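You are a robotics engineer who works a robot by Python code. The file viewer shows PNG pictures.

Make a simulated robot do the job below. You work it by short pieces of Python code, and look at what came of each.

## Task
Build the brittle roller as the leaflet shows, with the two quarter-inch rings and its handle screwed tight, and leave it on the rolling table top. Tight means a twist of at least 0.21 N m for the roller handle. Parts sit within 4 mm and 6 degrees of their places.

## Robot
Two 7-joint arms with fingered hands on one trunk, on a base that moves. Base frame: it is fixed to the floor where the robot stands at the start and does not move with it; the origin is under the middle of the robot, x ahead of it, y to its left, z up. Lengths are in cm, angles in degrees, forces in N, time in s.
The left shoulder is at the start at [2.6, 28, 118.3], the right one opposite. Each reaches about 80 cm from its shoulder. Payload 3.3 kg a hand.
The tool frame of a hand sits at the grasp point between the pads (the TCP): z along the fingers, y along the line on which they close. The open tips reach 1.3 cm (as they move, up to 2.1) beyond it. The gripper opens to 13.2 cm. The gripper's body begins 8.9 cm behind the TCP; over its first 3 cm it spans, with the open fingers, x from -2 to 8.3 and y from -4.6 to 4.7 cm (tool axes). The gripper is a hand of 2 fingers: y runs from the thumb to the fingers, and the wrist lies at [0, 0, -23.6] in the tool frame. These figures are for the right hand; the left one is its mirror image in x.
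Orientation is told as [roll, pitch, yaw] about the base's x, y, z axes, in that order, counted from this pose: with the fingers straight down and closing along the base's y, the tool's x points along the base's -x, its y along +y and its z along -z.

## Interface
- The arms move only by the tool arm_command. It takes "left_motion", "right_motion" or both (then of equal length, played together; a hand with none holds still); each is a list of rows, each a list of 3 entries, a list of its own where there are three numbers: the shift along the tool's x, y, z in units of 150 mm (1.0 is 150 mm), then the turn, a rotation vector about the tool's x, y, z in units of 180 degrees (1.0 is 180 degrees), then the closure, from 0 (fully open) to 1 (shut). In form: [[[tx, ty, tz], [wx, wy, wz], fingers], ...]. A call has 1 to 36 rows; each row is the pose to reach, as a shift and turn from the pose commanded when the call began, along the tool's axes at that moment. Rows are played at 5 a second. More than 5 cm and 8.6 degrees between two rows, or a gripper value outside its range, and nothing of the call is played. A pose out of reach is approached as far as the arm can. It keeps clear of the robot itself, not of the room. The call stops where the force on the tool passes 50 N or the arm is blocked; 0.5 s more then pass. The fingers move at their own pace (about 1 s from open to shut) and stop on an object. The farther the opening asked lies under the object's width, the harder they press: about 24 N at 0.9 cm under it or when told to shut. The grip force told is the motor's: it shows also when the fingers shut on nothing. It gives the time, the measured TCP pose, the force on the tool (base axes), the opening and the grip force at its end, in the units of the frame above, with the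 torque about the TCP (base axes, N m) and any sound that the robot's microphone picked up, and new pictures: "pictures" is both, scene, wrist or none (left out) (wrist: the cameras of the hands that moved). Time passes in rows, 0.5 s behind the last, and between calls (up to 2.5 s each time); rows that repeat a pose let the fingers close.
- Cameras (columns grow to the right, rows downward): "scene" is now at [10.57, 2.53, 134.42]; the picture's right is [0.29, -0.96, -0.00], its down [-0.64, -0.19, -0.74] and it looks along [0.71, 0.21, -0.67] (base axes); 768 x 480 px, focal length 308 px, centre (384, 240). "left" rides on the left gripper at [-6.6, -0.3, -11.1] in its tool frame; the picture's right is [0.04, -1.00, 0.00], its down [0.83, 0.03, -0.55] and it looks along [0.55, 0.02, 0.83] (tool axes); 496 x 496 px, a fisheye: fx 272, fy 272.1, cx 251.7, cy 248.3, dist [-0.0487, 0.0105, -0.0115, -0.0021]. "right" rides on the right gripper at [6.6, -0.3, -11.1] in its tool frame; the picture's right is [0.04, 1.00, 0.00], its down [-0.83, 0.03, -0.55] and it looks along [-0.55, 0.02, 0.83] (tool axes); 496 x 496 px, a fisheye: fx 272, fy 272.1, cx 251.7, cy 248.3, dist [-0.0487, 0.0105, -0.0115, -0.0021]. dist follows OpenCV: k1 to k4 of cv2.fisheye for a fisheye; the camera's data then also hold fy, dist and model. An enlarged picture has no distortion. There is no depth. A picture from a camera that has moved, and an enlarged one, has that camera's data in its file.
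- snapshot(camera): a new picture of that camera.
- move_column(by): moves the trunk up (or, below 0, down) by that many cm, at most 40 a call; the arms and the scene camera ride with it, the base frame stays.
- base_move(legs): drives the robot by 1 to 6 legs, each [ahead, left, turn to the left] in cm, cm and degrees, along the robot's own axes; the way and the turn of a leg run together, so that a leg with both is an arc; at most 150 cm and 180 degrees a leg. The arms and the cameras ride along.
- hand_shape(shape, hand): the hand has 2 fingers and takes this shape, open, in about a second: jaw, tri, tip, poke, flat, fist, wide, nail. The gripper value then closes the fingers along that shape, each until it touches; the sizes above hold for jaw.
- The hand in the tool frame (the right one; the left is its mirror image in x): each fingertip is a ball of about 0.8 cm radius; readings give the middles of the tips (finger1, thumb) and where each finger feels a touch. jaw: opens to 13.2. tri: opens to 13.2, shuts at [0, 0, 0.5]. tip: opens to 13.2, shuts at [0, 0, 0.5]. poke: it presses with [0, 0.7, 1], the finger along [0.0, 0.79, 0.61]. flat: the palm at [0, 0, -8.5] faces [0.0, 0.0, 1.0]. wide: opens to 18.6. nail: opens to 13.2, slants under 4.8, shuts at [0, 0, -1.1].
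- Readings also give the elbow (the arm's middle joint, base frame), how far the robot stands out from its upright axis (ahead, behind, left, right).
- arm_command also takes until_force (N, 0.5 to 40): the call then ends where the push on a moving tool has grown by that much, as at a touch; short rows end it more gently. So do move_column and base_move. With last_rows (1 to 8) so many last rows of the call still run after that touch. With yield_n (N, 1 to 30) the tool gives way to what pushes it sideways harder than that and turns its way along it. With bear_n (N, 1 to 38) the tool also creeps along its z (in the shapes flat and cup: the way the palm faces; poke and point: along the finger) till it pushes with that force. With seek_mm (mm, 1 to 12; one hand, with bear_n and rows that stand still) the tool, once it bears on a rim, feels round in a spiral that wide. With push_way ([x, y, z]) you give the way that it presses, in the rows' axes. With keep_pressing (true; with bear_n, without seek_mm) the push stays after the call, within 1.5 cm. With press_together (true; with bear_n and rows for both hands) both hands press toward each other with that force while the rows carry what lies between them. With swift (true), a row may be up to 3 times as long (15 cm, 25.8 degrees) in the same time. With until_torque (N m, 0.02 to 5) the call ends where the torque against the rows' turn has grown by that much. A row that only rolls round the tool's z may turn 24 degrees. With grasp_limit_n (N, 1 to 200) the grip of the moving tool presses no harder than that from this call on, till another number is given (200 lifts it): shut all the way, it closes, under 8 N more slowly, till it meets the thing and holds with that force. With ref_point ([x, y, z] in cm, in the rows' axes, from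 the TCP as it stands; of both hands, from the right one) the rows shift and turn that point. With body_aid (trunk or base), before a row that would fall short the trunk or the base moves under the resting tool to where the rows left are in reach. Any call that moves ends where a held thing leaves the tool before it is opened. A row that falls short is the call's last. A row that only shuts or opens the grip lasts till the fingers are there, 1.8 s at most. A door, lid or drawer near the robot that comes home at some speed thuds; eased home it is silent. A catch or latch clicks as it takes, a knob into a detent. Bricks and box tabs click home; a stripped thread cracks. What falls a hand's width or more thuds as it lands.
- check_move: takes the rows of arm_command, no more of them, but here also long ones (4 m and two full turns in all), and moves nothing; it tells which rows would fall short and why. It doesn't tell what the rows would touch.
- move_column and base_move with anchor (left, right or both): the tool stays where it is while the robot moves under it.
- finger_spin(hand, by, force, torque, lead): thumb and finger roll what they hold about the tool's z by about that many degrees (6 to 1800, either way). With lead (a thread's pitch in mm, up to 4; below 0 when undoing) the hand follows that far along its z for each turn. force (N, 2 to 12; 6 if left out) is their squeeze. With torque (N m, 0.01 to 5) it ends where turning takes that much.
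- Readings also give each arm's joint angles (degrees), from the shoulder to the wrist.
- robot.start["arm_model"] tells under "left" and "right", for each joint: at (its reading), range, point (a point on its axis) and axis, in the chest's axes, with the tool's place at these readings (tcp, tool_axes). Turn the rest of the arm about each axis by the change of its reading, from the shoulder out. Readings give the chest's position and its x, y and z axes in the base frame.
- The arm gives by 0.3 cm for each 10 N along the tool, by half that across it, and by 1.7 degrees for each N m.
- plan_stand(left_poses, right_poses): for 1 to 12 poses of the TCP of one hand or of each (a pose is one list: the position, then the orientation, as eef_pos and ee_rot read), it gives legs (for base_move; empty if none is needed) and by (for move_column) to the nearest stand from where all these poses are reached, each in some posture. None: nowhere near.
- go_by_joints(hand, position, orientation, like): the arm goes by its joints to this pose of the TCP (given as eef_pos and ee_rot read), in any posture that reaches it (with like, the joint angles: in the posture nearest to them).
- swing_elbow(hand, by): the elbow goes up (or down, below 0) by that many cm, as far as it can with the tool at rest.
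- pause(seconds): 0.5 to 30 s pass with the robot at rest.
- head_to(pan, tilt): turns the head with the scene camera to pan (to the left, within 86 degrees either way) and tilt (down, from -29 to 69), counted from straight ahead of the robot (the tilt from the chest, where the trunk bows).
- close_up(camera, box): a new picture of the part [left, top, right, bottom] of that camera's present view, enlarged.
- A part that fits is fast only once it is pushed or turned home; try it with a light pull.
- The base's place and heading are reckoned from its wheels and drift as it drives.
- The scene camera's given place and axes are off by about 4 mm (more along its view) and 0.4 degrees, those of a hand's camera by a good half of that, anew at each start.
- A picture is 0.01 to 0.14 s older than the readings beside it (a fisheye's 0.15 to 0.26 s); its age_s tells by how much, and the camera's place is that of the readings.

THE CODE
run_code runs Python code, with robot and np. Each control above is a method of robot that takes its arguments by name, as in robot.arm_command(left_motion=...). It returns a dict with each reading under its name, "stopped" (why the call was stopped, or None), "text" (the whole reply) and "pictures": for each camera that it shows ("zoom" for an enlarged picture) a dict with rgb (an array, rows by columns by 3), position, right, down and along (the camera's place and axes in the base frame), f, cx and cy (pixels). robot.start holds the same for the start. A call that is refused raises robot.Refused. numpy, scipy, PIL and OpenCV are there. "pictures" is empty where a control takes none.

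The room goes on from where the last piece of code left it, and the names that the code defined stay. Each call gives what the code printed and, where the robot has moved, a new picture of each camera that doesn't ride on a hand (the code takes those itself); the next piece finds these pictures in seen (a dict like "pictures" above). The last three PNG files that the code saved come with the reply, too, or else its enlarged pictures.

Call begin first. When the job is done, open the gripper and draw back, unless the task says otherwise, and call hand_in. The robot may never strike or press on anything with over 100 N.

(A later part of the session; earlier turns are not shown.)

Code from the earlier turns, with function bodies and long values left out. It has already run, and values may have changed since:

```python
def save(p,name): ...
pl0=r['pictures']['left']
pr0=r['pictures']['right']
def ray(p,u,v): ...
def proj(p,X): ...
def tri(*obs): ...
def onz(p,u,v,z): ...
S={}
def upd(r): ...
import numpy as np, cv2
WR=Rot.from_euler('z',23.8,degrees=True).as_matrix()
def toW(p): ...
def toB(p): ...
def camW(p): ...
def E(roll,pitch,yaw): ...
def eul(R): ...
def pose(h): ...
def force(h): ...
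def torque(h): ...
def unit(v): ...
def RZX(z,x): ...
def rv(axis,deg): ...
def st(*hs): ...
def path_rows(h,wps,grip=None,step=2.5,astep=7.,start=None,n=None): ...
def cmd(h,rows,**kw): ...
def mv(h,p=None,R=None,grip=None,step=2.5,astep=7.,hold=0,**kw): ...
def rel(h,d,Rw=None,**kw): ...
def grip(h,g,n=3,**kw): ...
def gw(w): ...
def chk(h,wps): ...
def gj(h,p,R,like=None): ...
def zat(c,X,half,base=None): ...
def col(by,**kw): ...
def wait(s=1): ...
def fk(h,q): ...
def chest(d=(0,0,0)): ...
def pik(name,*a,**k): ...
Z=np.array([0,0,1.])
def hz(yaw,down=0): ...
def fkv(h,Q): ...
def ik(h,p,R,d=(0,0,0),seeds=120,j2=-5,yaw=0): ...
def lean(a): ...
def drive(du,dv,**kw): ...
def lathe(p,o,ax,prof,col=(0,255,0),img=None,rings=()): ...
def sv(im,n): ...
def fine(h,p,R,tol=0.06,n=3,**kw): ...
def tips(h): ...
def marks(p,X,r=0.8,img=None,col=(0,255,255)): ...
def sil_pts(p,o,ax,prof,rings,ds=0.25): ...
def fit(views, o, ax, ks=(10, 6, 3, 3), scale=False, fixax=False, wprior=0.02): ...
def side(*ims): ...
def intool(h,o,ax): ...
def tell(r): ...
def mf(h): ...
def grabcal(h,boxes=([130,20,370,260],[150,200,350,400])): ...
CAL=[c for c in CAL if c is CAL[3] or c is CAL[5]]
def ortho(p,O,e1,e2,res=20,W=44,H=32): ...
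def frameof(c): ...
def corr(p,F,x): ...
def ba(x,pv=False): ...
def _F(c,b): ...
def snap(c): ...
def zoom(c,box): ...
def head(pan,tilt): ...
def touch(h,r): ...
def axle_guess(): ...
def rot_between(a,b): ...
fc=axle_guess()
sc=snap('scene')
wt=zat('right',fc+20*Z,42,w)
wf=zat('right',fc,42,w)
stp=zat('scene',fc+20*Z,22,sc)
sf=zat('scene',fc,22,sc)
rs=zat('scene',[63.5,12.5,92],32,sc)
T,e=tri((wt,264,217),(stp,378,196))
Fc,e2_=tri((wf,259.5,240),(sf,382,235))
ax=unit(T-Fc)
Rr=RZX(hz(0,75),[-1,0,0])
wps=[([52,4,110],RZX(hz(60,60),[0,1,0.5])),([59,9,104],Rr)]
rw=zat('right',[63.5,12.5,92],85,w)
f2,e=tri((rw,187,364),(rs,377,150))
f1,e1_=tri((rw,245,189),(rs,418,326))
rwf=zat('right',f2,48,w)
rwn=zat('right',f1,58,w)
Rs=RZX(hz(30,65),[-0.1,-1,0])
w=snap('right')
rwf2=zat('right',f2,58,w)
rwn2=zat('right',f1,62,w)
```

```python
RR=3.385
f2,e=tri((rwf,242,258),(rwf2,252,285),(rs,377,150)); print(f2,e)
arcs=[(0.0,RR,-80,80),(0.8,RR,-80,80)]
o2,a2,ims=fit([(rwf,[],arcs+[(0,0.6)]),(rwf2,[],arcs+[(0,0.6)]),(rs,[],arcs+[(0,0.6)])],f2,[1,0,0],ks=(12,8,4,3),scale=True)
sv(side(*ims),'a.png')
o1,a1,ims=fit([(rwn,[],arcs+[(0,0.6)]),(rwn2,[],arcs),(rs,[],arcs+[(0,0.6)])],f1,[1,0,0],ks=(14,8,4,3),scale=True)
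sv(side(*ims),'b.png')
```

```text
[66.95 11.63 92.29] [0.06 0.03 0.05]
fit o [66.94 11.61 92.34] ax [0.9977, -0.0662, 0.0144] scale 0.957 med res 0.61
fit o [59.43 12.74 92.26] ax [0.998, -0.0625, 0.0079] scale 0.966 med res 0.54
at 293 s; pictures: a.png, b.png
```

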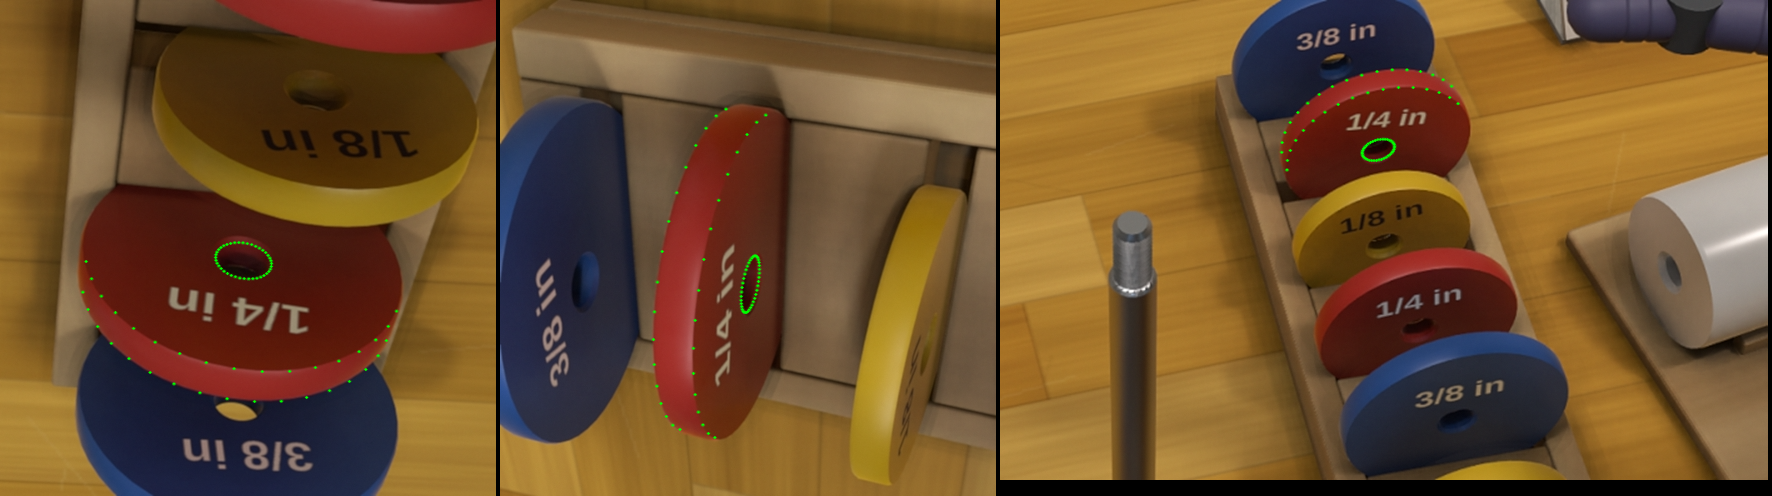

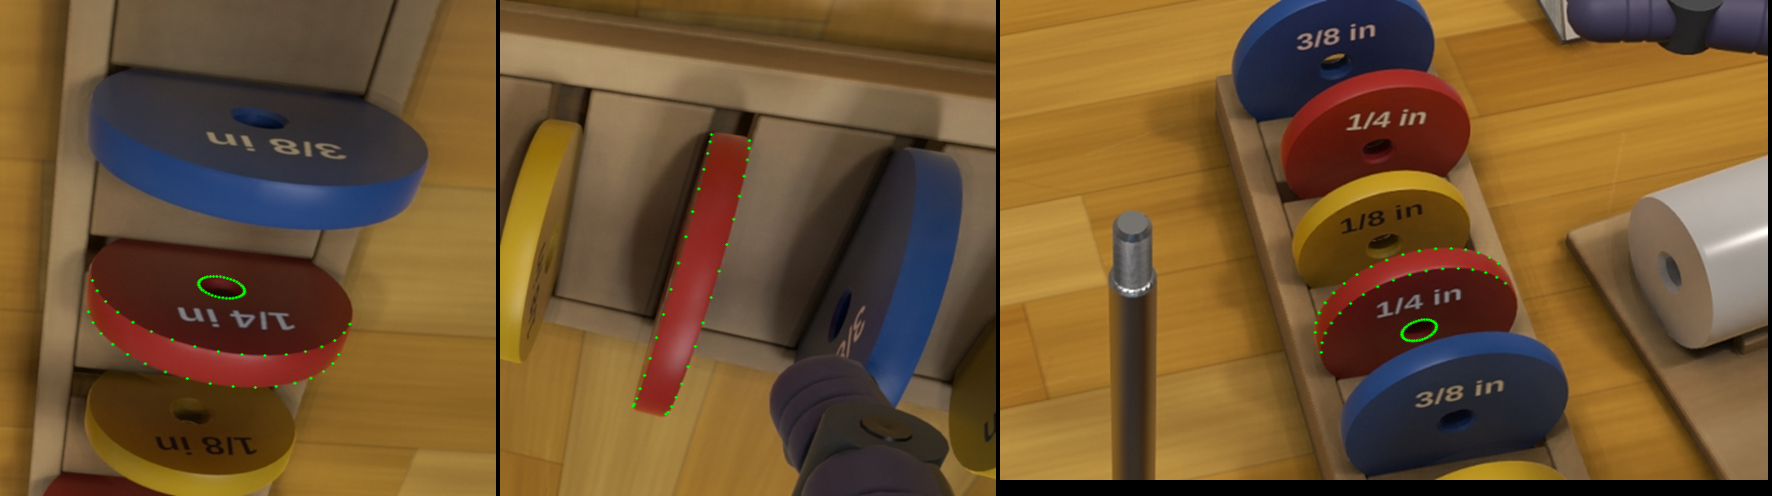

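```python
ra=unit([0.998,-0.064,0.008]); RC=[np.array([67.3,11.59,92.22]),np.array([59.82,12.72,92.2])]
al=np.radians(15)
Rr=RZX(-Z*np.cos(al)+ra*np.sin(al),-ra)
def ringim(p,c,a,r=3.33,t=0.35,img=None):
    return lathe(p,c,a,[(-t,r),(t,r)],rings=[(-t,r),(t,r),(-t,0.58)],img=img)
gr=RC[0]-0.33*Rr[:,2]
mv('right',gr-8*Rr[:,2],Rr,grip=gw(8.4),until_force=5)
mv('right',gr-2.5*Rr[:,2],Rr,step=1,until_force=3); fine('right',gr-2.5*Rr[:,2],Rr); wait(.5); st('right'); print(gr-2.5*Rr[:,2])
w=snap('right'); w1=zat('right',RC[0],115,w); s1=zat('scene',RC[0],30)
sv(side(marks(w1,tips('right'),img=ringim(w1,RC[0],ra)),marks(s1,tips('right'),img=ringim(s1,RC[0],ra))),'a.png')
```

```text
right p [66.62 11.78 94.83] x [-0.963, 0.064, -0.261] z [0.26, -0.014, -0.965] F [-0.18  0.08 -0.3 ] T [-0.01 -0.01  0.01] w 8.29 gf 0.1 q [78.5, 10.7, -106.2, 42.2, -57.0, -3.8, 38.4]
[66.57 11.64 94.95]
at 302 s; pictures: scene, a.png
```

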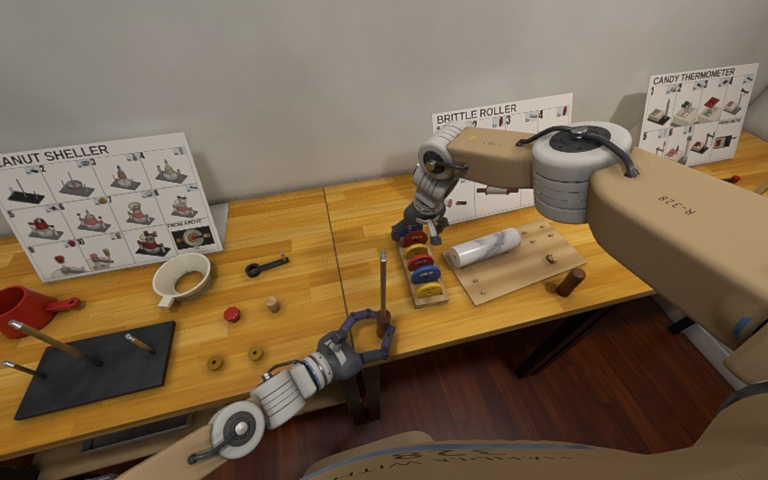

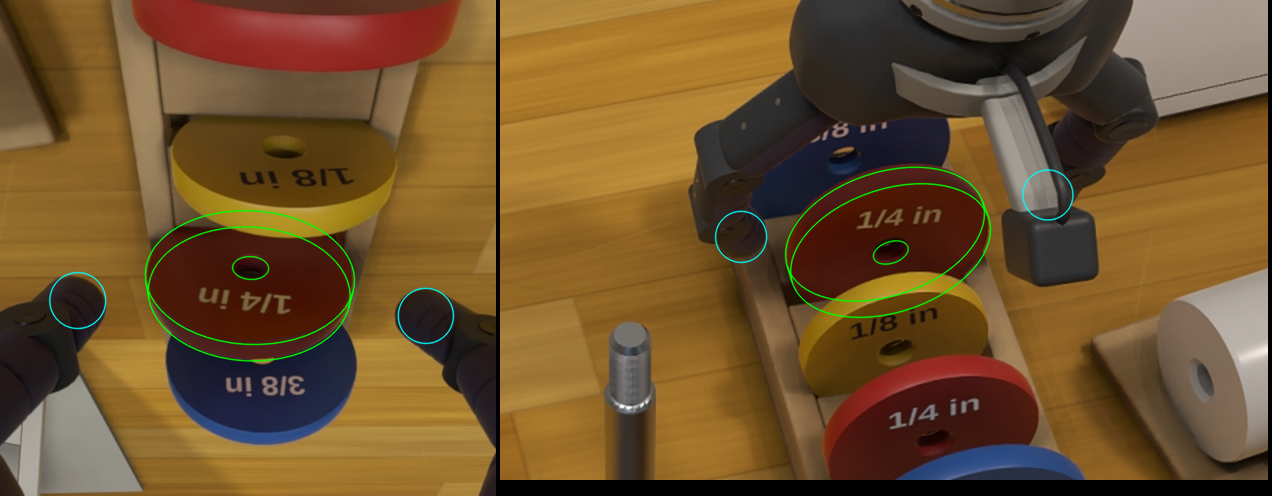

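```python
mv('right',gr,Rr,step=0.5,until_force=2.5); fine('right',gr,Rr,tol=0.08,n=4); st('right'); print(gr)
if not S['stopped']:
    r=cmd('right',[[[0,0,0],[0,0,0],gw(w)] for w in (7.8,7.2,6.7,6.2,5.6,5.2,5.2,5.2)],grasp_limit_n=14); st('right'); print(touch('right',r),S['right_fingertips'],mf('right'))
    w=snap('right'); w1=zat('right',RC[0],115,w); im0=marks(w1,tips('right'),img=ringim(w1,RC[0],ra))
    rel('right',[0,0,3],step=0.5,until_force=4); r=wait(.6); st('right'); print(touch('right',r),S['right_fingertips'],mf('right'))
    w=snap('right'); w1=zat('right',pose('right')[0],115,w)
    sv(side(im0,w1['rgb']),'a.png')
```

```text
right p [67.29 11.68 92.5 ] x [-0.964, 0.061, -0.261] z [0.26, -0.02, -0.965] F [0.4  0.15 0.  ] T [-0.03  0.01  0.01] w 8.29 gf 0.1 q [74.7, 4.3, -108.9, 28.0, -54.0, 1.2, 33.3]
[67.21 11.6  92.54]
right p [67.29 11.68 92.49] x [-0.964, 0.061, -0.261] z [0.26, -0.02, -0.965] F [ 0.07 -0.58  0.5 ] T [0.02 0.05 0.02] w 5.99 gf 13.7 q [74.7, 4.4, -108.9, 28.0, -53.9, 1.2, 33.3]
[[-0.03, 3.25, 0.5], [-0.03, -3.38, 0.48]] [[0.01, 3.83, 0.48], [0.04, -3.83, 0.38]] [-0.1   0.29 -0.02]
right p [67.21 11.65 95.52] x [-0.964, 0.061, -0.261] z [0.26, -0.02, -0.965] F [-0.13 -0.05 -0.1 ] T [ 0.01  0.01 -0.01] w 5.99 gf 13.7 q [78.7, 9.2, -105.2, 38.7, -58.2, -3.3, 36.2]
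[[0.02, 3.3, 0.54], [0.0, -3.25, 0.55]] [[0.01, 3.83, 0.48], [0.04, -3.83, 0.38]] [-0.4  -0.07 -0.37]
at 312 s; pictures: scene, a.png
```

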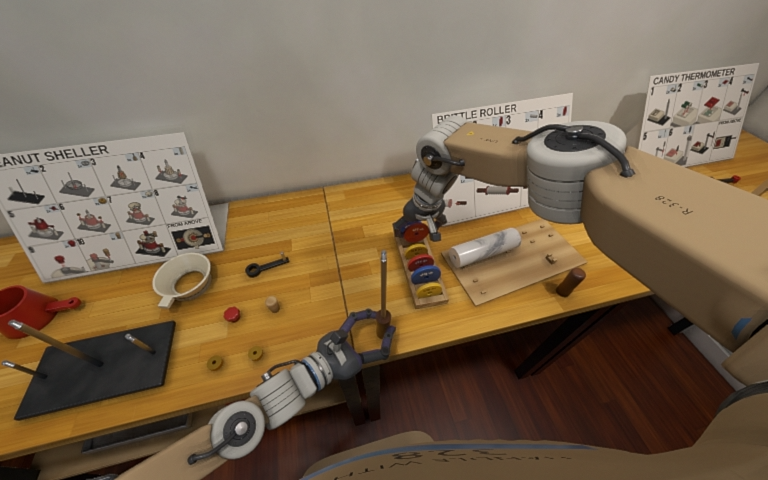

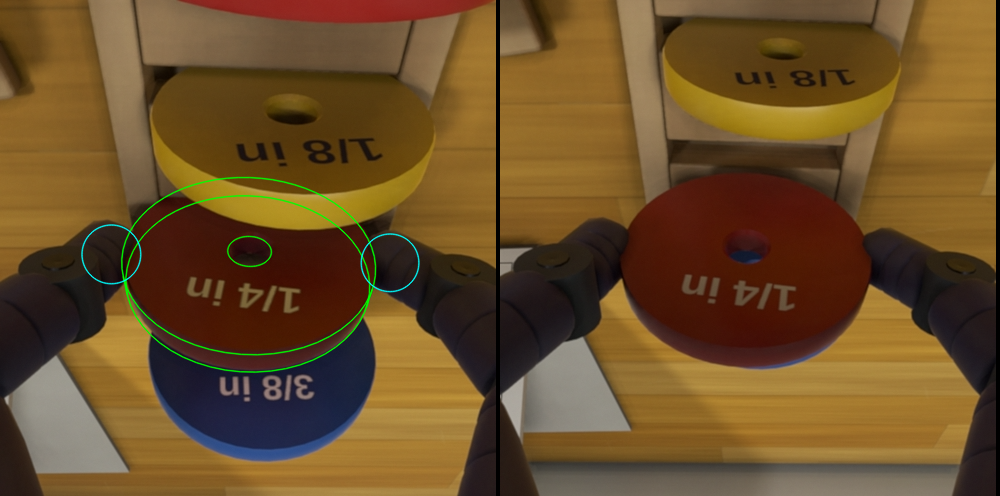

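```python
rel('right',[0,0,6],step=1,until_force=4)
Rt=RZX(hz(78,15),Z)
wps=[([60,8,108],Rr),([52,8,114],RZX(hz(60,55),[0,1,0.5])),([47,16,121],Rt)]
chk('right',wps)
cmd('right',path_rows('right',wps,astep=6.5),until_force=6); r=wait(.6); st(); print(touch('right',r))
p,R=pose('right'); c0=p+0.5*R[:,2]
w=snap('right'); w1=zat('right',c0,95,w); s1=zat('scene',c0,36)
sv(side(ringim(w1,c0,Z),ringim(s1,c0,Z)),'a.png')
```

```text
every row is in reach
right fingertips at the last pose, as now bent (base frame): [[50.0, 25.5, 120.8], [42.6, 23.8, 120.8]]
left p [46.87 25.61 93.33] x [-0.11, 0.217, -0.97] z [0.448, -0.86, -0.244] F [-0.07 -0.41  0.2 ] T [0.   0.   0.02] w 2.98 gf 24.3 q [20.8, 13.0, -74.2, 72.7, 3.9, 6.9, 115.5]
right p [ 46.69  15.88 121.  ] x [0.049, 0.251, 0.967] z [0.202, 0.946, -0.255] F [-0.1   0.26  0.4 ] T [-0.02 -0.01  0.01] w 5.98 gf 13.9 q [62.2, 78.5, -78.5, 118.2, -15.4, 33.5, 153.8]
[[-0.05, 3.28, 0.48], [-0.05, -3.29, 0.6]]
at 330 s; pictures: scene, a.png
```

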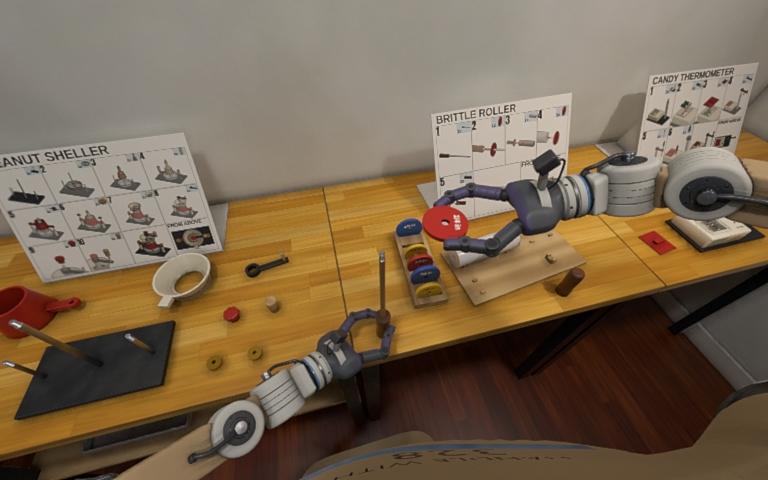

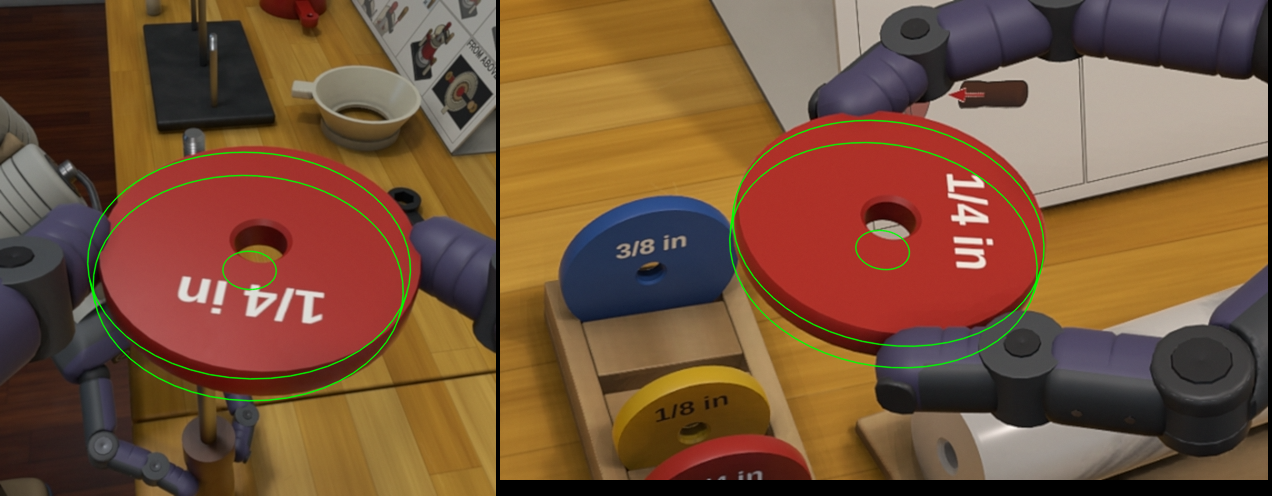

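```python
print(R.T@(w1['position']-p),S['right_fingertips'])
r=wait(.6); st('right'); print(S['right_fingertips'],touch('right',r))
p,R=pose('right'); c0=p+0.5*R[:,2]
w=snap('right'); w1=zat('right',c0,95,w); s1=zat('scene',c0,36); print(R.T@(w1['position']-p))
RG=[(0,3.28,-60,60),(0,3.28,120,240),(-0.7,3.3,-55,55),(0,0.63)]
o,a,ims=fit([(w1,[],RG),(s1,[],RG)],c0+[0.2,0,0.4],Z,ks=(14,8,4,3),scale=True)
print(intool('right',o,a))
sv(side(marks(w1,tips('right'),img=ims[0]),marks(s1,tips('right'),img=ims[1])),'a.png')
```

```text
[  6.69  -0.08 -11.15] [[0.01, 3.83, 0.48], [0.04, -3.83, 0.38]]
right p [ 46.69  15.88 121.  ] x [0.049, 0.251, 0.967] z [0.202, 0.946, -0.255] F [ 1.02 -0.67 -0.7 ] T [-0.01  0.04 -0.03] w 5.98 gf 13.9 q [62.2, 78.5, -78.5, 118.2, -15.4, 33.5, 153.8]
[[0.01, 3.83, 0.48], [0.04, -3.83, 0.38]] [[0.03, 3.29, 0.49], [0.0, -3.3, 0.54]]
[  6.69  -0.08 -11.15]
fit o [ 46.97  16.3  121.39] ax [-0.0049, -0.0081, 1.0] scale 0.999 med res 0.86
(array([0.5 , 0.19, 0.35]), array([ 0.96,  0.  , -0.26]))
at 330 s; pictures: scene, a.png
```

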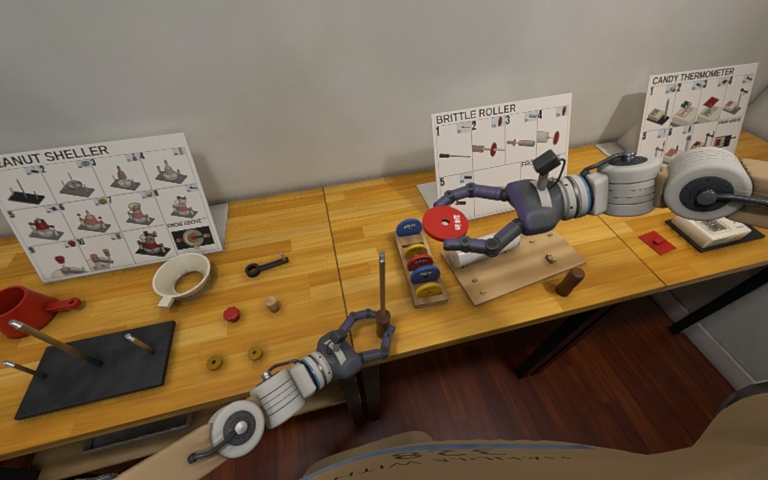

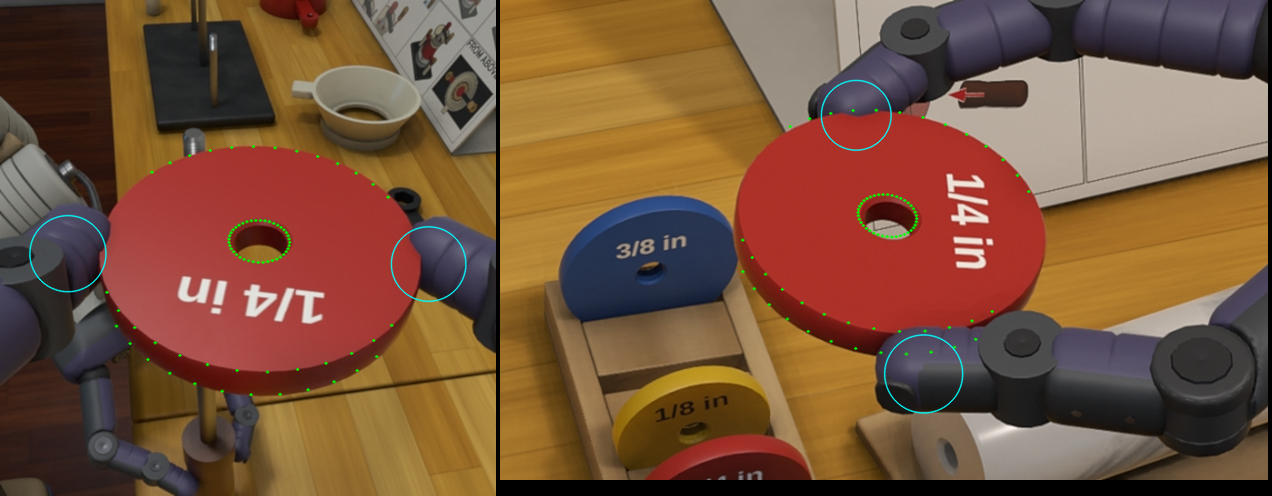

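```python
D=np.array([c['R'].T@(c['pic']['position']-c['p']) for c in CAL if c['cam']=='right']); print(D,D.mean(0),D.std(0))
b=camW(robot.snapshot(camera='right')['pictures']['right']); print(np.round(R.T@_F('scene',b),4).tolist())
b0=camW(pr0); R_=WR.T@E(*robot.start['right_ee_rot']); print(np.round(R_.T@_F('scene',b0),4).tolist(), R_.T@(b0['position']-toW(robot.start['right_eef_pos'])))
b=camW(robot.snapshot(camera='left')['pictures']['left']); pL,RLm=pose('left'); print(np.round(RLm.T@_F('scene',b),4).tolist(),RLm.T@(b['position']-pL))
b0=camW(pl0); R_=WR.T@E(*robot.start['left_ee_rot']); print(np.round(R_.T@_F('scene',b0),4).tolist(), R_.T@(b0['position']-toW(robot.start['left_eef_pos'])))
```

```text
[[  6.54  -0.46 -11.2 ]
 [  6.5   -0.32 -11.18]
 [  6.38  -0.15 -11.05]
 [  6.5   -0.24 -10.95]
 [  6.62  -0.36 -11.05]
 [  6.5   -0.31 -11.14]
 [  6.56  -0.43 -11.27]
 [  6.66  -0.24 -11.13]
 [  6.6   -0.17 -11.24]] [  6.54  -0.3  -11.13] [0.08 0.1  0.1 ]
[[0.0397, -0.8338, -0.5506], [0.9992, 0.0331, 0.0218], [0.0, -0.5512, 0.8344]]
[[0.0407, -0.8327, -0.5522], [0.9992, 0.0336, 0.0231], [-0.0007, -0.5526, 0.8334]] [  6.43  -0.27 -11.21]
[[0.0406, 0.8329, 0.5521], [-0.9992, 0.0333, 0.0232], [0.001, -0.5525, 0.8335]] [ -6.59  -0.43 -11.38]
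[[0.0403, 0.8323, 0.5528], [-0.9991, 0.0338, 0.0221], [-0.0003, -0.5532, 0.833]] [ -6.51  -0.17 -11.16]
at 330 s; pictures: none, as the robot has not moved
```

```python
MC={'right':np.array([[0.0403,-0.833,-0.552],[0.9992,0.0335,0.0226],[0,-0.5525,0.8336]]),'left':np.array([[0.0403,0.833,0.552],[-0.9992,0.0335,0.0226],[0,-0.5525,0.8336]])}
for h in MC:
    U,_,Vt=np.linalg.svd(MC[h]); MC[h]=U@Vt
PC={'right':np.array([6.55,-0.29,-11.15]),'left':np.array([-6.55,-0.29,-11.18])}
_pc={}
def pose(h):
    k=(h,S['time_s'])
    if k not in _pc:
        b=camW(robot.snapshot(camera=h)['pictures'][h]); F=np.stack([b['right'],b['down'],b['along']],1)
        U,_,Vt=np.linalg.svd(F@MC[h].T); R=U@Vt; _pc[k]=(b['position']-R@PC[h],R)
    return _pc[k][0].copy(),_pc[k][1].copy()
st()
ro,rax=intool('right',o,a); print(ro,rax)
p,R=pose('right')
mv('right',T+[0,0,5.7]-Rt@ro,Rt,step=1.5,until_force=3,hold=1); wait(.6); st()
p,R=pose('right'); c0=p+R@ro
w=snap('right'); sc=snap('scene'); w1=zat('right',c0-[0,0,2.5],100,w); s1=zat('scene',c0-[0,0,2.5],36,sc)
o,a,ims=fit([(w1,[],RG),(s1,[],RG)],c0,Z,ks=(8,4,3))
sv(side(*ims),'a.png')
wt=zat('right',T,42,w); stp=zat('scene',T,20,sc); sv(side(marks(wt,T,0.31),marks(stp,T,0.31)),'b.png')
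```

```text
left p [46.68 25.72 93.41] x [-0.11, 0.217, -0.97] z [0.449, -0.86, -0.244] F [-0.26 -0.1   0.7 ] T [-0.02 -0.01  0.01] w 2.98 gf 24.1 q [20.8, 13.0, -74.2, 72.7, 3.9, 6.9, 115.5]
right p [ 46.98  16.06 121.08] x [0.049, 0.249, 0.967] z [0.201, 0.946, -0.254] F [ 1.02 -0.67 -0.7 ] T [-0.01  0.04 -0.03] w 5.98 gf 13.9 q [62.2, 78.5, -78.5, 118.2, -15.4, 33.5, 153.8]
[ 0.36 -0.06  0.14] [ 0.96  0.   -0.26]
left p [46.68 25.72 93.41] x [-0.11, 0.217, -0.97] z [0.449, -0.86, -0.244] F [0.71 0.12 0.7 ] T [ 0.01 -0.01 -0.03] w 2.98 gf 23.6 q [20.8, 13.0, -74.2, 72.9, 3.9, 6.7, 115.5]
right p [ 47.03  25.36 122.9 ] x [0.055, 0.252, 0.966] z [0.199, 0.945, -0.258] F [-0.49  0.87 -0.9 ] T [0.02 0.04 0.01] w 5.98 gf 13.9 q [67.4, 65.6, -79.5, 125.7, -16.4, 14.2, 161.6]
fit o [ 47.04  25.67 123.15] ax [-0.008, -0.016, 0.9998] scale 1.000 med res 0.55
at 335 s; pictures: scene, a.png, b.png
```

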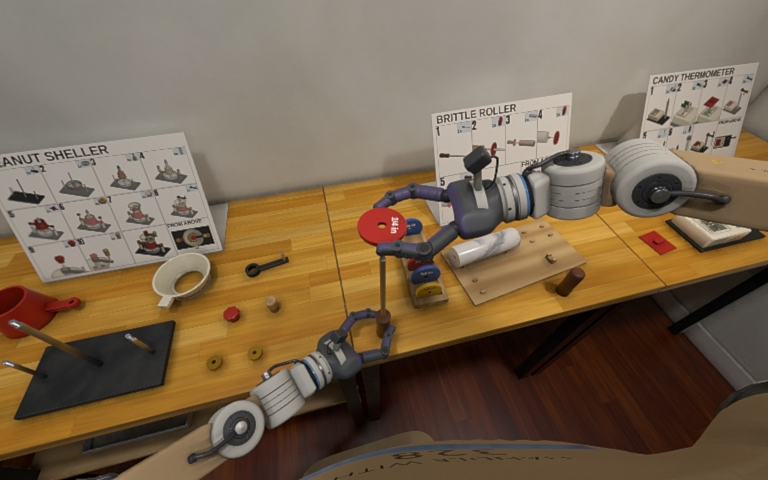

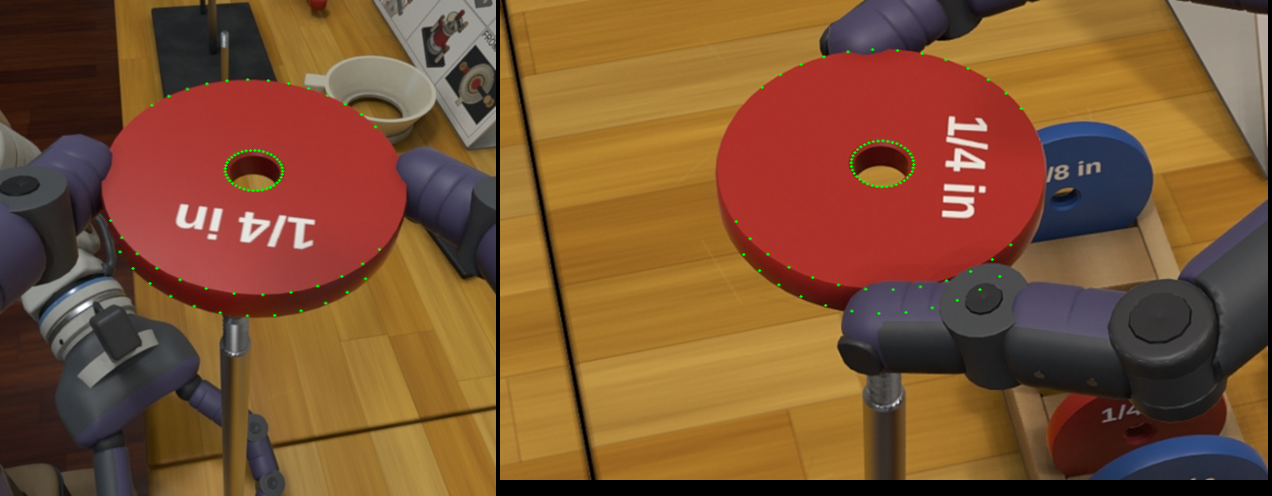

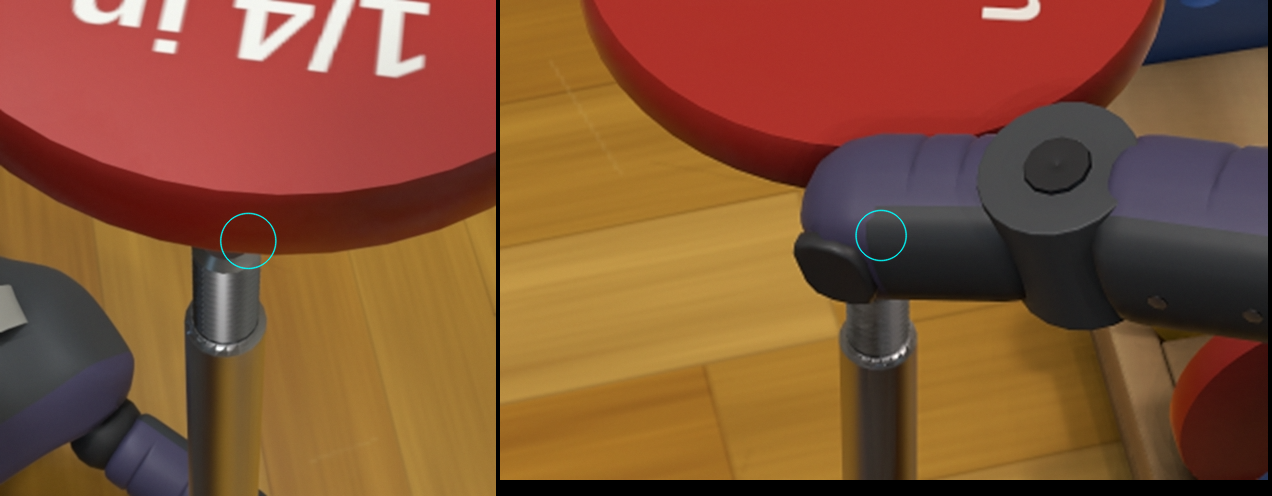

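```python
Sh,e=tri((wt,225.5,322),(stp,378,340)); print(Sh,e)
ax=unit(Sh-Fc); print(ax.round(4).tolist())
Tn=Sh+ax*1.85
d=Tn+ax*(o[2]-Tn[2])-o; print('shift',d)
d[2]=0
# go to 0.8 cm over the tip (ring underside)
rel('right',d+ax*(Tn[2]+0.7+0.6-o[2]),step=0.6,until_force=2,hold=1); wait(.6); st()
p,R=pose('right'); c0=p+R@ro
w=snap('right'); sc=snap('scene'); w1=zat('right',c0-[0,0,.5],42,w); s1=zat('scene',c0-[0,0,.5],20,sc)
sv(side(marks(w1,Tn,0.31),marks(s1,Tn,0.31)),'a.png'); print(c0,Tn)
```

```text
[ 46.74  25.71 115.72] [0. 0.]
[-0.0132, 0.0064, 0.9999]
shift [-0.4   0.09 -0.  ]
left p [46.68 25.72 93.41] x [-0.11, 0.217, -0.97] z [0.449, -0.86, -0.244] F [-0.64 -0.7   0.9 ] T [-0.05 -0.01  0.  ] w 2.98 gf 24.3 q [20.8, 13.0, -74.2, 72.9, 3.9, 6.7, 115.5]
right p [ 46.66  25.3  118.71] x [0.055, 0.25, 0.967] z [0.199, 0.946, -0.256] F [-0.16  0.62 -0.3 ] T [ 0.01 -0.    0.01] w 5.98 gf 14.5 q [61.4, 64.4, -82.0, 122.7, -13.2, 14.6, 154.3]
[ 46.65  25.54 119.02] [ 46.72  25.73 117.57]
at 338 s; pictures: scene, a.png
```

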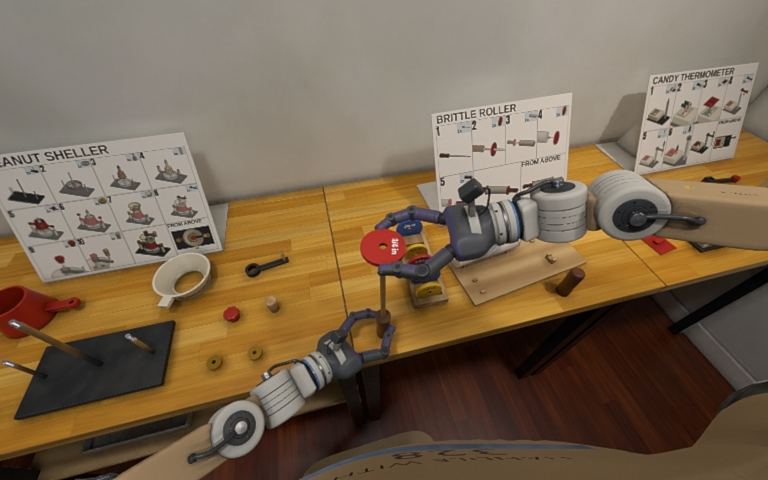

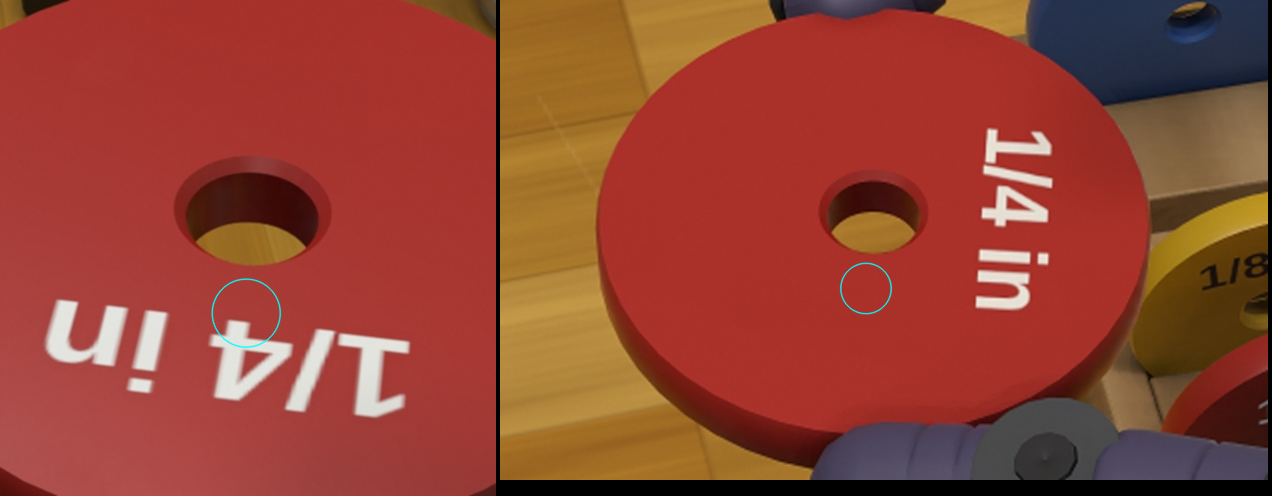

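```python
H,e=tri((w1,253,210),(s1,373.5,211)); print(H,e)
d=Tn+ax*(H[2]-Tn[2])-H; d[2]=0; print(d)
p,R=pose('right')
cmd('right',path_rows('right',[(p+d,R),(p+d-ax*2.2,R)],step=0.2),until_force=2); wait(.6); st(); print(mf('right'),mf('left'))
p,R=pose('right'); c0=p+R@ro
w=snap('right'); sc=snap('scene'); w1=zat('right',c0,42,w); s1=zat('scene',c0,20,sc)
sv(side(w1['rgb'],s1['rgb']),'a.png'); print(c0,Tn)
```

```text
[ 46.73  25.61 118.98] [0.03 0.03]
[-0.03  0.12  0.  ]
left p [46.67 25.72 93.41] x [-0.11, 0.217, -0.97] z [0.449, -0.86, -0.244] F [ 0.22 -0.75 -0.2 ] T [ 0.02 -0.04 -0.02] w 2.98 gf 23.9 q [20.8, 13.0, -74.2, 72.9, 3.9, 6.7, 115.5]
right p [ 46.55  25.49 116.46] x [0.056, 0.252, 0.966] z [0.198, 0.946, -0.258] F [-0.12 -0.27 -0.6 ] T [ 0.02 -0.01  0.02] w 5.98 gf 14.0 q [58.3, 62.9, -83.1, 120.2, -11.6, 15.1, 150.7]
[ 0.17 -0.22 -0.18] [-0.1   0.07  0.15]
[ 46.54  25.73 116.76] [ 46.72  25.73 117.57]
at 341 s; pictures: scene, a.png
```

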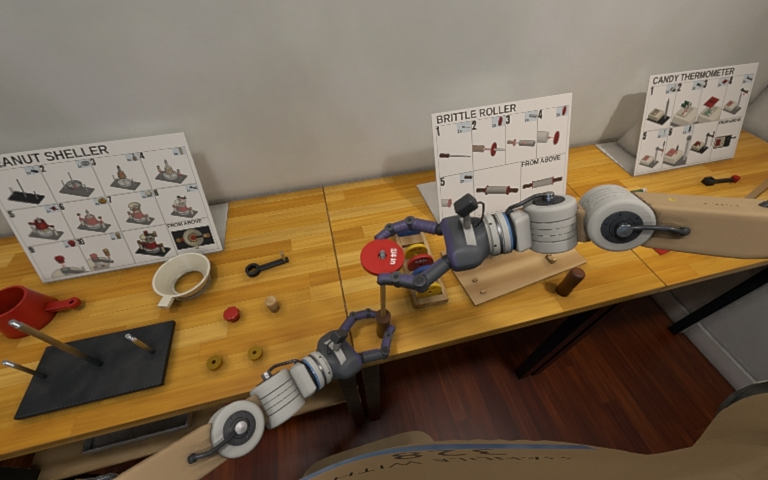

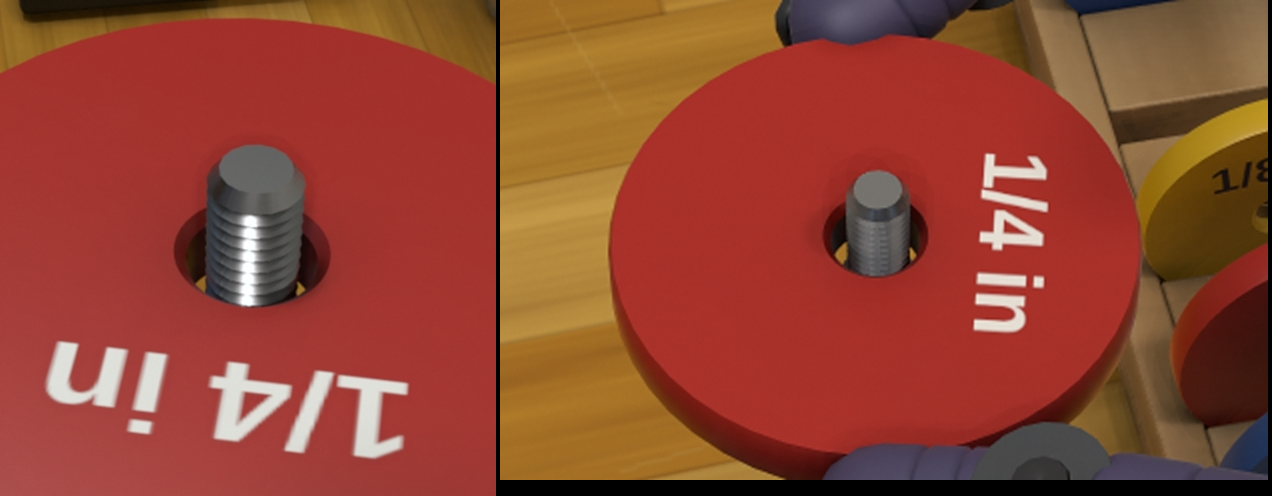

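```python
p,R=pose('right')
mv('right',p-ax*2.5,R,step=0.2,until_force=2.5); st('right')
if not S['stopped']:
    p,R=pose('right'); mv('right',p-ax*15,R,step=0.6,until_force=3); wait(.6); st(); print(mf('right'),mf('left'))
p,R=pose('right'); c0=p+R@ro; print(c0)
w=snap('right'); sc=snap('scene'); w1=zat('right',c0,42,w); s1=zat('scene',c0,40,sc)
sv(side(w1['rgb'],s1['rgb']),'a.png'); save(snap('left'),'b.png')
```

```text
right p [ 46.68  25.38 113.71] x [0.056, 0.251, 0.966] z [0.199, 0.945, -0.257] F [ 0.36  0.82 -0.1 ] T [0.03 0.01 0.01] w 5.98 gf 13.8 q [55.0, 61.5, -84.3, 116.9, -9.9, 16.5, 146.8]
left p [46.66 25.72 93.41] x [-0.11, 0.217, -0.97] z [0.449, -0.86, -0.244] F [ 0.58  0.07 -0.3 ] T [-0.01  0.    0.  ] w 2.93 gf 24.1 q [20.8, 13.1, -74.2, 73.1, 3.9, 6.6, 115.5]
right p [46.81 25.37 98.94] x [0.055, 0.252, 0.966] z [0.199, 0.946, -0.258] F [-0.08 -0.18  0.8 ] T [-0.01  0.01 -0.02] w 5.98 gf 14.0 q [41.9, 47.4, -90.8, 88.8, -0.5, 29.4, 132.6]
[-0.14 -0.23 -0.07] [ 0.06 -0.23  0.18]
[46.8  25.61 99.25]
at 351 s; pictures: scene, a.png, b.png
```

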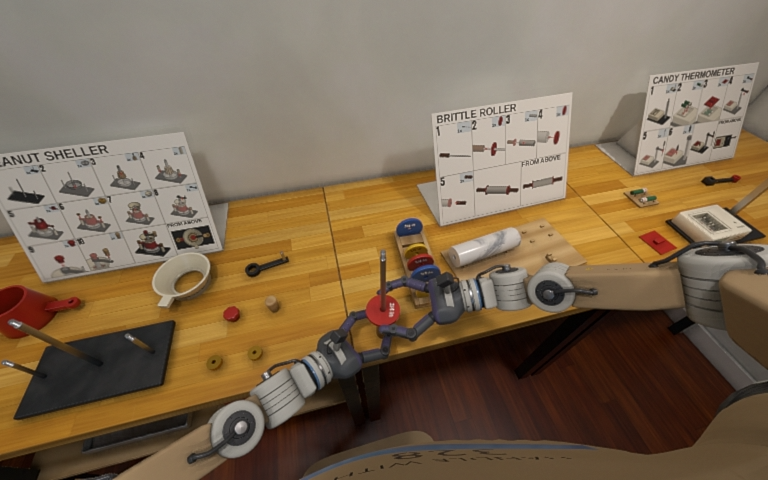

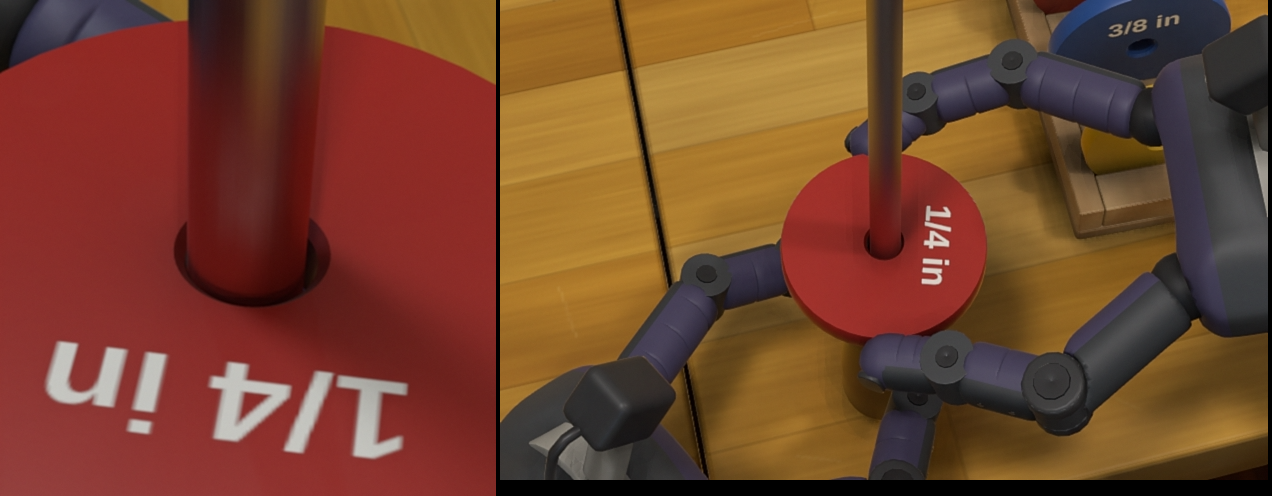

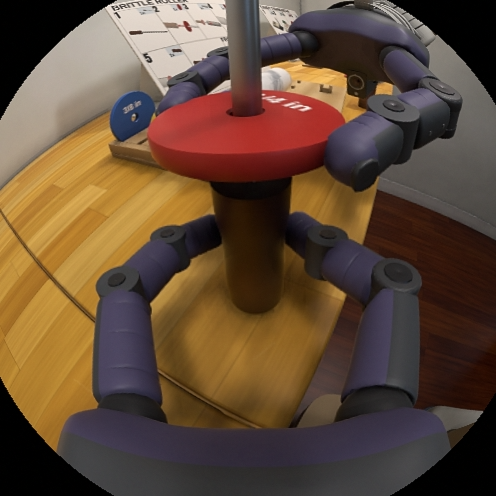

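```python
p,R=pose('right'); mv('right',p-ax*2.6,R,step=0.15,until_force=2.5); r=wait(.6); st(); print(mf('right'),mf('left'),touch('right',r),touch('left',r))
p,R=pose('right'); print(p+R@ro)
save(snap('left'),'b.png')
if abs((p+R@ro)[2]-97.15)<0.4:
    cmd('right',[[[0,0,0],[0,0,0],gw(w)] for w in (5.8,6.3,6.8,7.5,8.5,9)],grasp_limit_n=200)
    p,R=pose('right'); cmd('right',path_rows('right',[(p+[0,0,1.5],R),(p-9*hz(78)+[0,0,7],R)],step=1.2),until_force=4); wait(.5); st()
    sv(side(zat('scene',[47,25,100],45)['rgb'],snap('left')['rgb']),'a.png')
```

```text
STOPPED: stopped in row 15 (right hand): the force on the tool changed by as much as was asked; the commanded pose now 
left p [46.67 25.72 93.41] x [-0.11, 0.218, -0.97] z [0.449, -0.86, -0.244] F [ 0.88  0.27 -1.  ] T [ 0.01 -0.    0.02] w 2.93 gf 23.5 q [20.8, 13.0, -74.2, 73.1, 3.9, 6.6, 115.5]
right p [46.78 25.19 96.95] x [0.054, 0.251, 0.966] z [0.199, 0.946, -0.257] F [-0.36  0.92  1.9 ] T [ 0.06 -0.05 -0.01] w 5.97 gf 13.7 q [40.1, 45.0, -90.7, 83.8, 0.1, 32.0, 131.3]
[-0.51  0.14  1.5 ] [ 0.6  -0.38 -0.24] [[0.01, 3.32, 0.51], [0.01, -3.26, 0.49]] [[-0.05, 1.49, 0.23], [0.08, -1.55, 0.2]]
[46.77 25.43 97.26]
left p [46.67 25.72 93.41] x [-0.11, 0.218, -0.97] z [0.449, -0.86, -0.244] F [0.25 0.33 0.1 ] T [ 0.01  0.01 -0.01] w 2.95 gf 23.9 q [20.8, 13.1, -74.2, 73.1, 3.9, 6.6, 115.5]
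right p [ 44.93  16.3  104.14] x [0.055, 0.25, 0.967] z [0.2, 0.946, -0.256] F [-0.16 -0.37 -0.2 ] T [-0.    0.04  0.  ] w 8.68 gf 0.1 q [42.7, 65.2, -87.0, 98.6, -4.4, 37.5, 133.5]
at 363 s; pictures: scene, b.png, a.png
```

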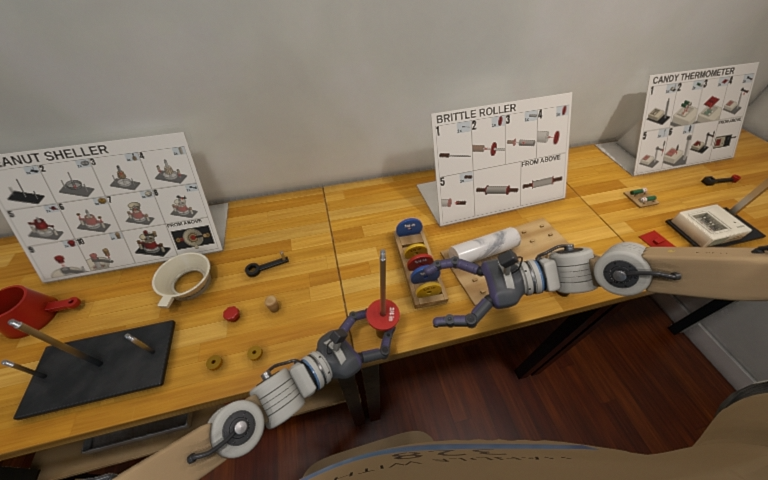

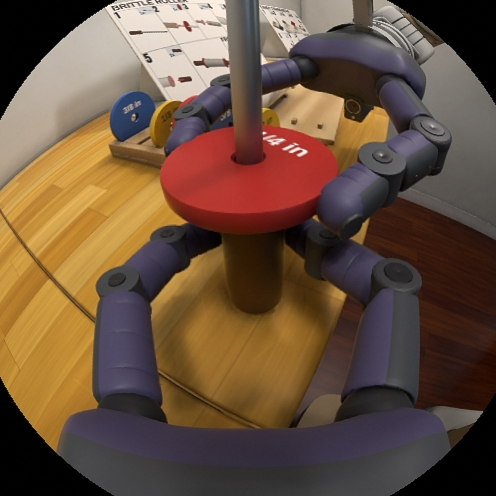

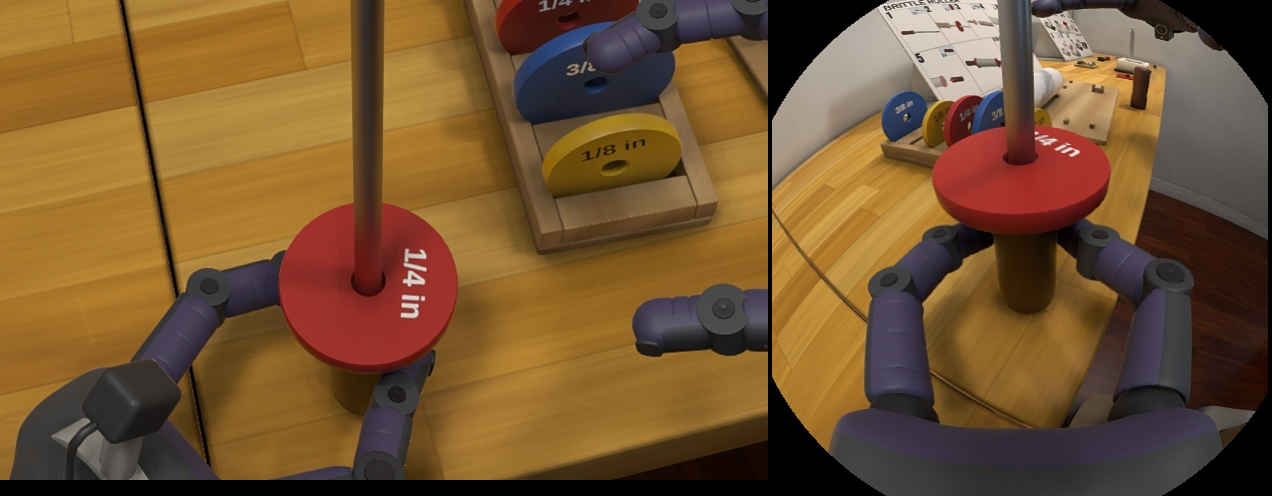

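```python
bax=unit([0.125,-0.992,0]); bn=np.cross(Z,bax); BL=np.array([60.04,3.65,91.44])
Rb=RZX(-Z*np.cos(np.radians(8))+bn*np.sin(np.radians(8)),bax)
bc=BL+9*bax
wps=[([50,2,109],RZX(hz(70,55),[0,1,0.5])),([55,-3,107],RZX(hz(20,75),[-1,0,0])),(bc-10*Rb[:,2],Rb)]
chk('right',wps)
cmd('right',path_rows('right',wps,astep=8,grip=0),until_force=6); wait(.6); st('right')
w=snap('right'); w1=zat('right',bc,150,w); s1=zat('scene',bc,32)
BP=[(0.3,2.73),(17.7,2.73)]
sv(side(lathe(w1,BL,bax,BP,rings=[(0,2.65),(18,2.65)]),lathe(s1,BL,bax,BP,rings=[(0,2.65),(18,2.65)])),'a.png')
wl_=zat('right',BL,42,w); wr_=zat('right',BL+18*bax,50,w)
sv(side(lathe(wl_,BL,bax,BP,rings=[(0,2.68)]),lathe(wr_,BL,bax,BP,rings=[(18,2.68)])),'b.png')
```

```text
right hand would fall short: row 9, 10 (row 9: joint 3 at its end (1 is at the shoulder); short by 1.7 cm and 293.0 degrees; another posture of the arm reaches the last pose; with body_aid the robot looks for a place from which the rows are in reach)
right fingertips at the last pose, as now bent (base frame): [[62.3, 7.4, 100.1], [71.3, 12.8, 101.5]]
right p [ 59.75  -5.34 101.24] x [0.125, -0.992, 0.001] z [0.135, 0.017, -0.991] F [ 0.61 -0.6   0.4 ] T [-0.01 -0.03 -0.01] w 13.22 gf 0.1 q [96.2, 40.0, -122.2, 69.7, -57.4, 10.4, -63.8]
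at 377 s; pictures: scene, a.png, b.png
```

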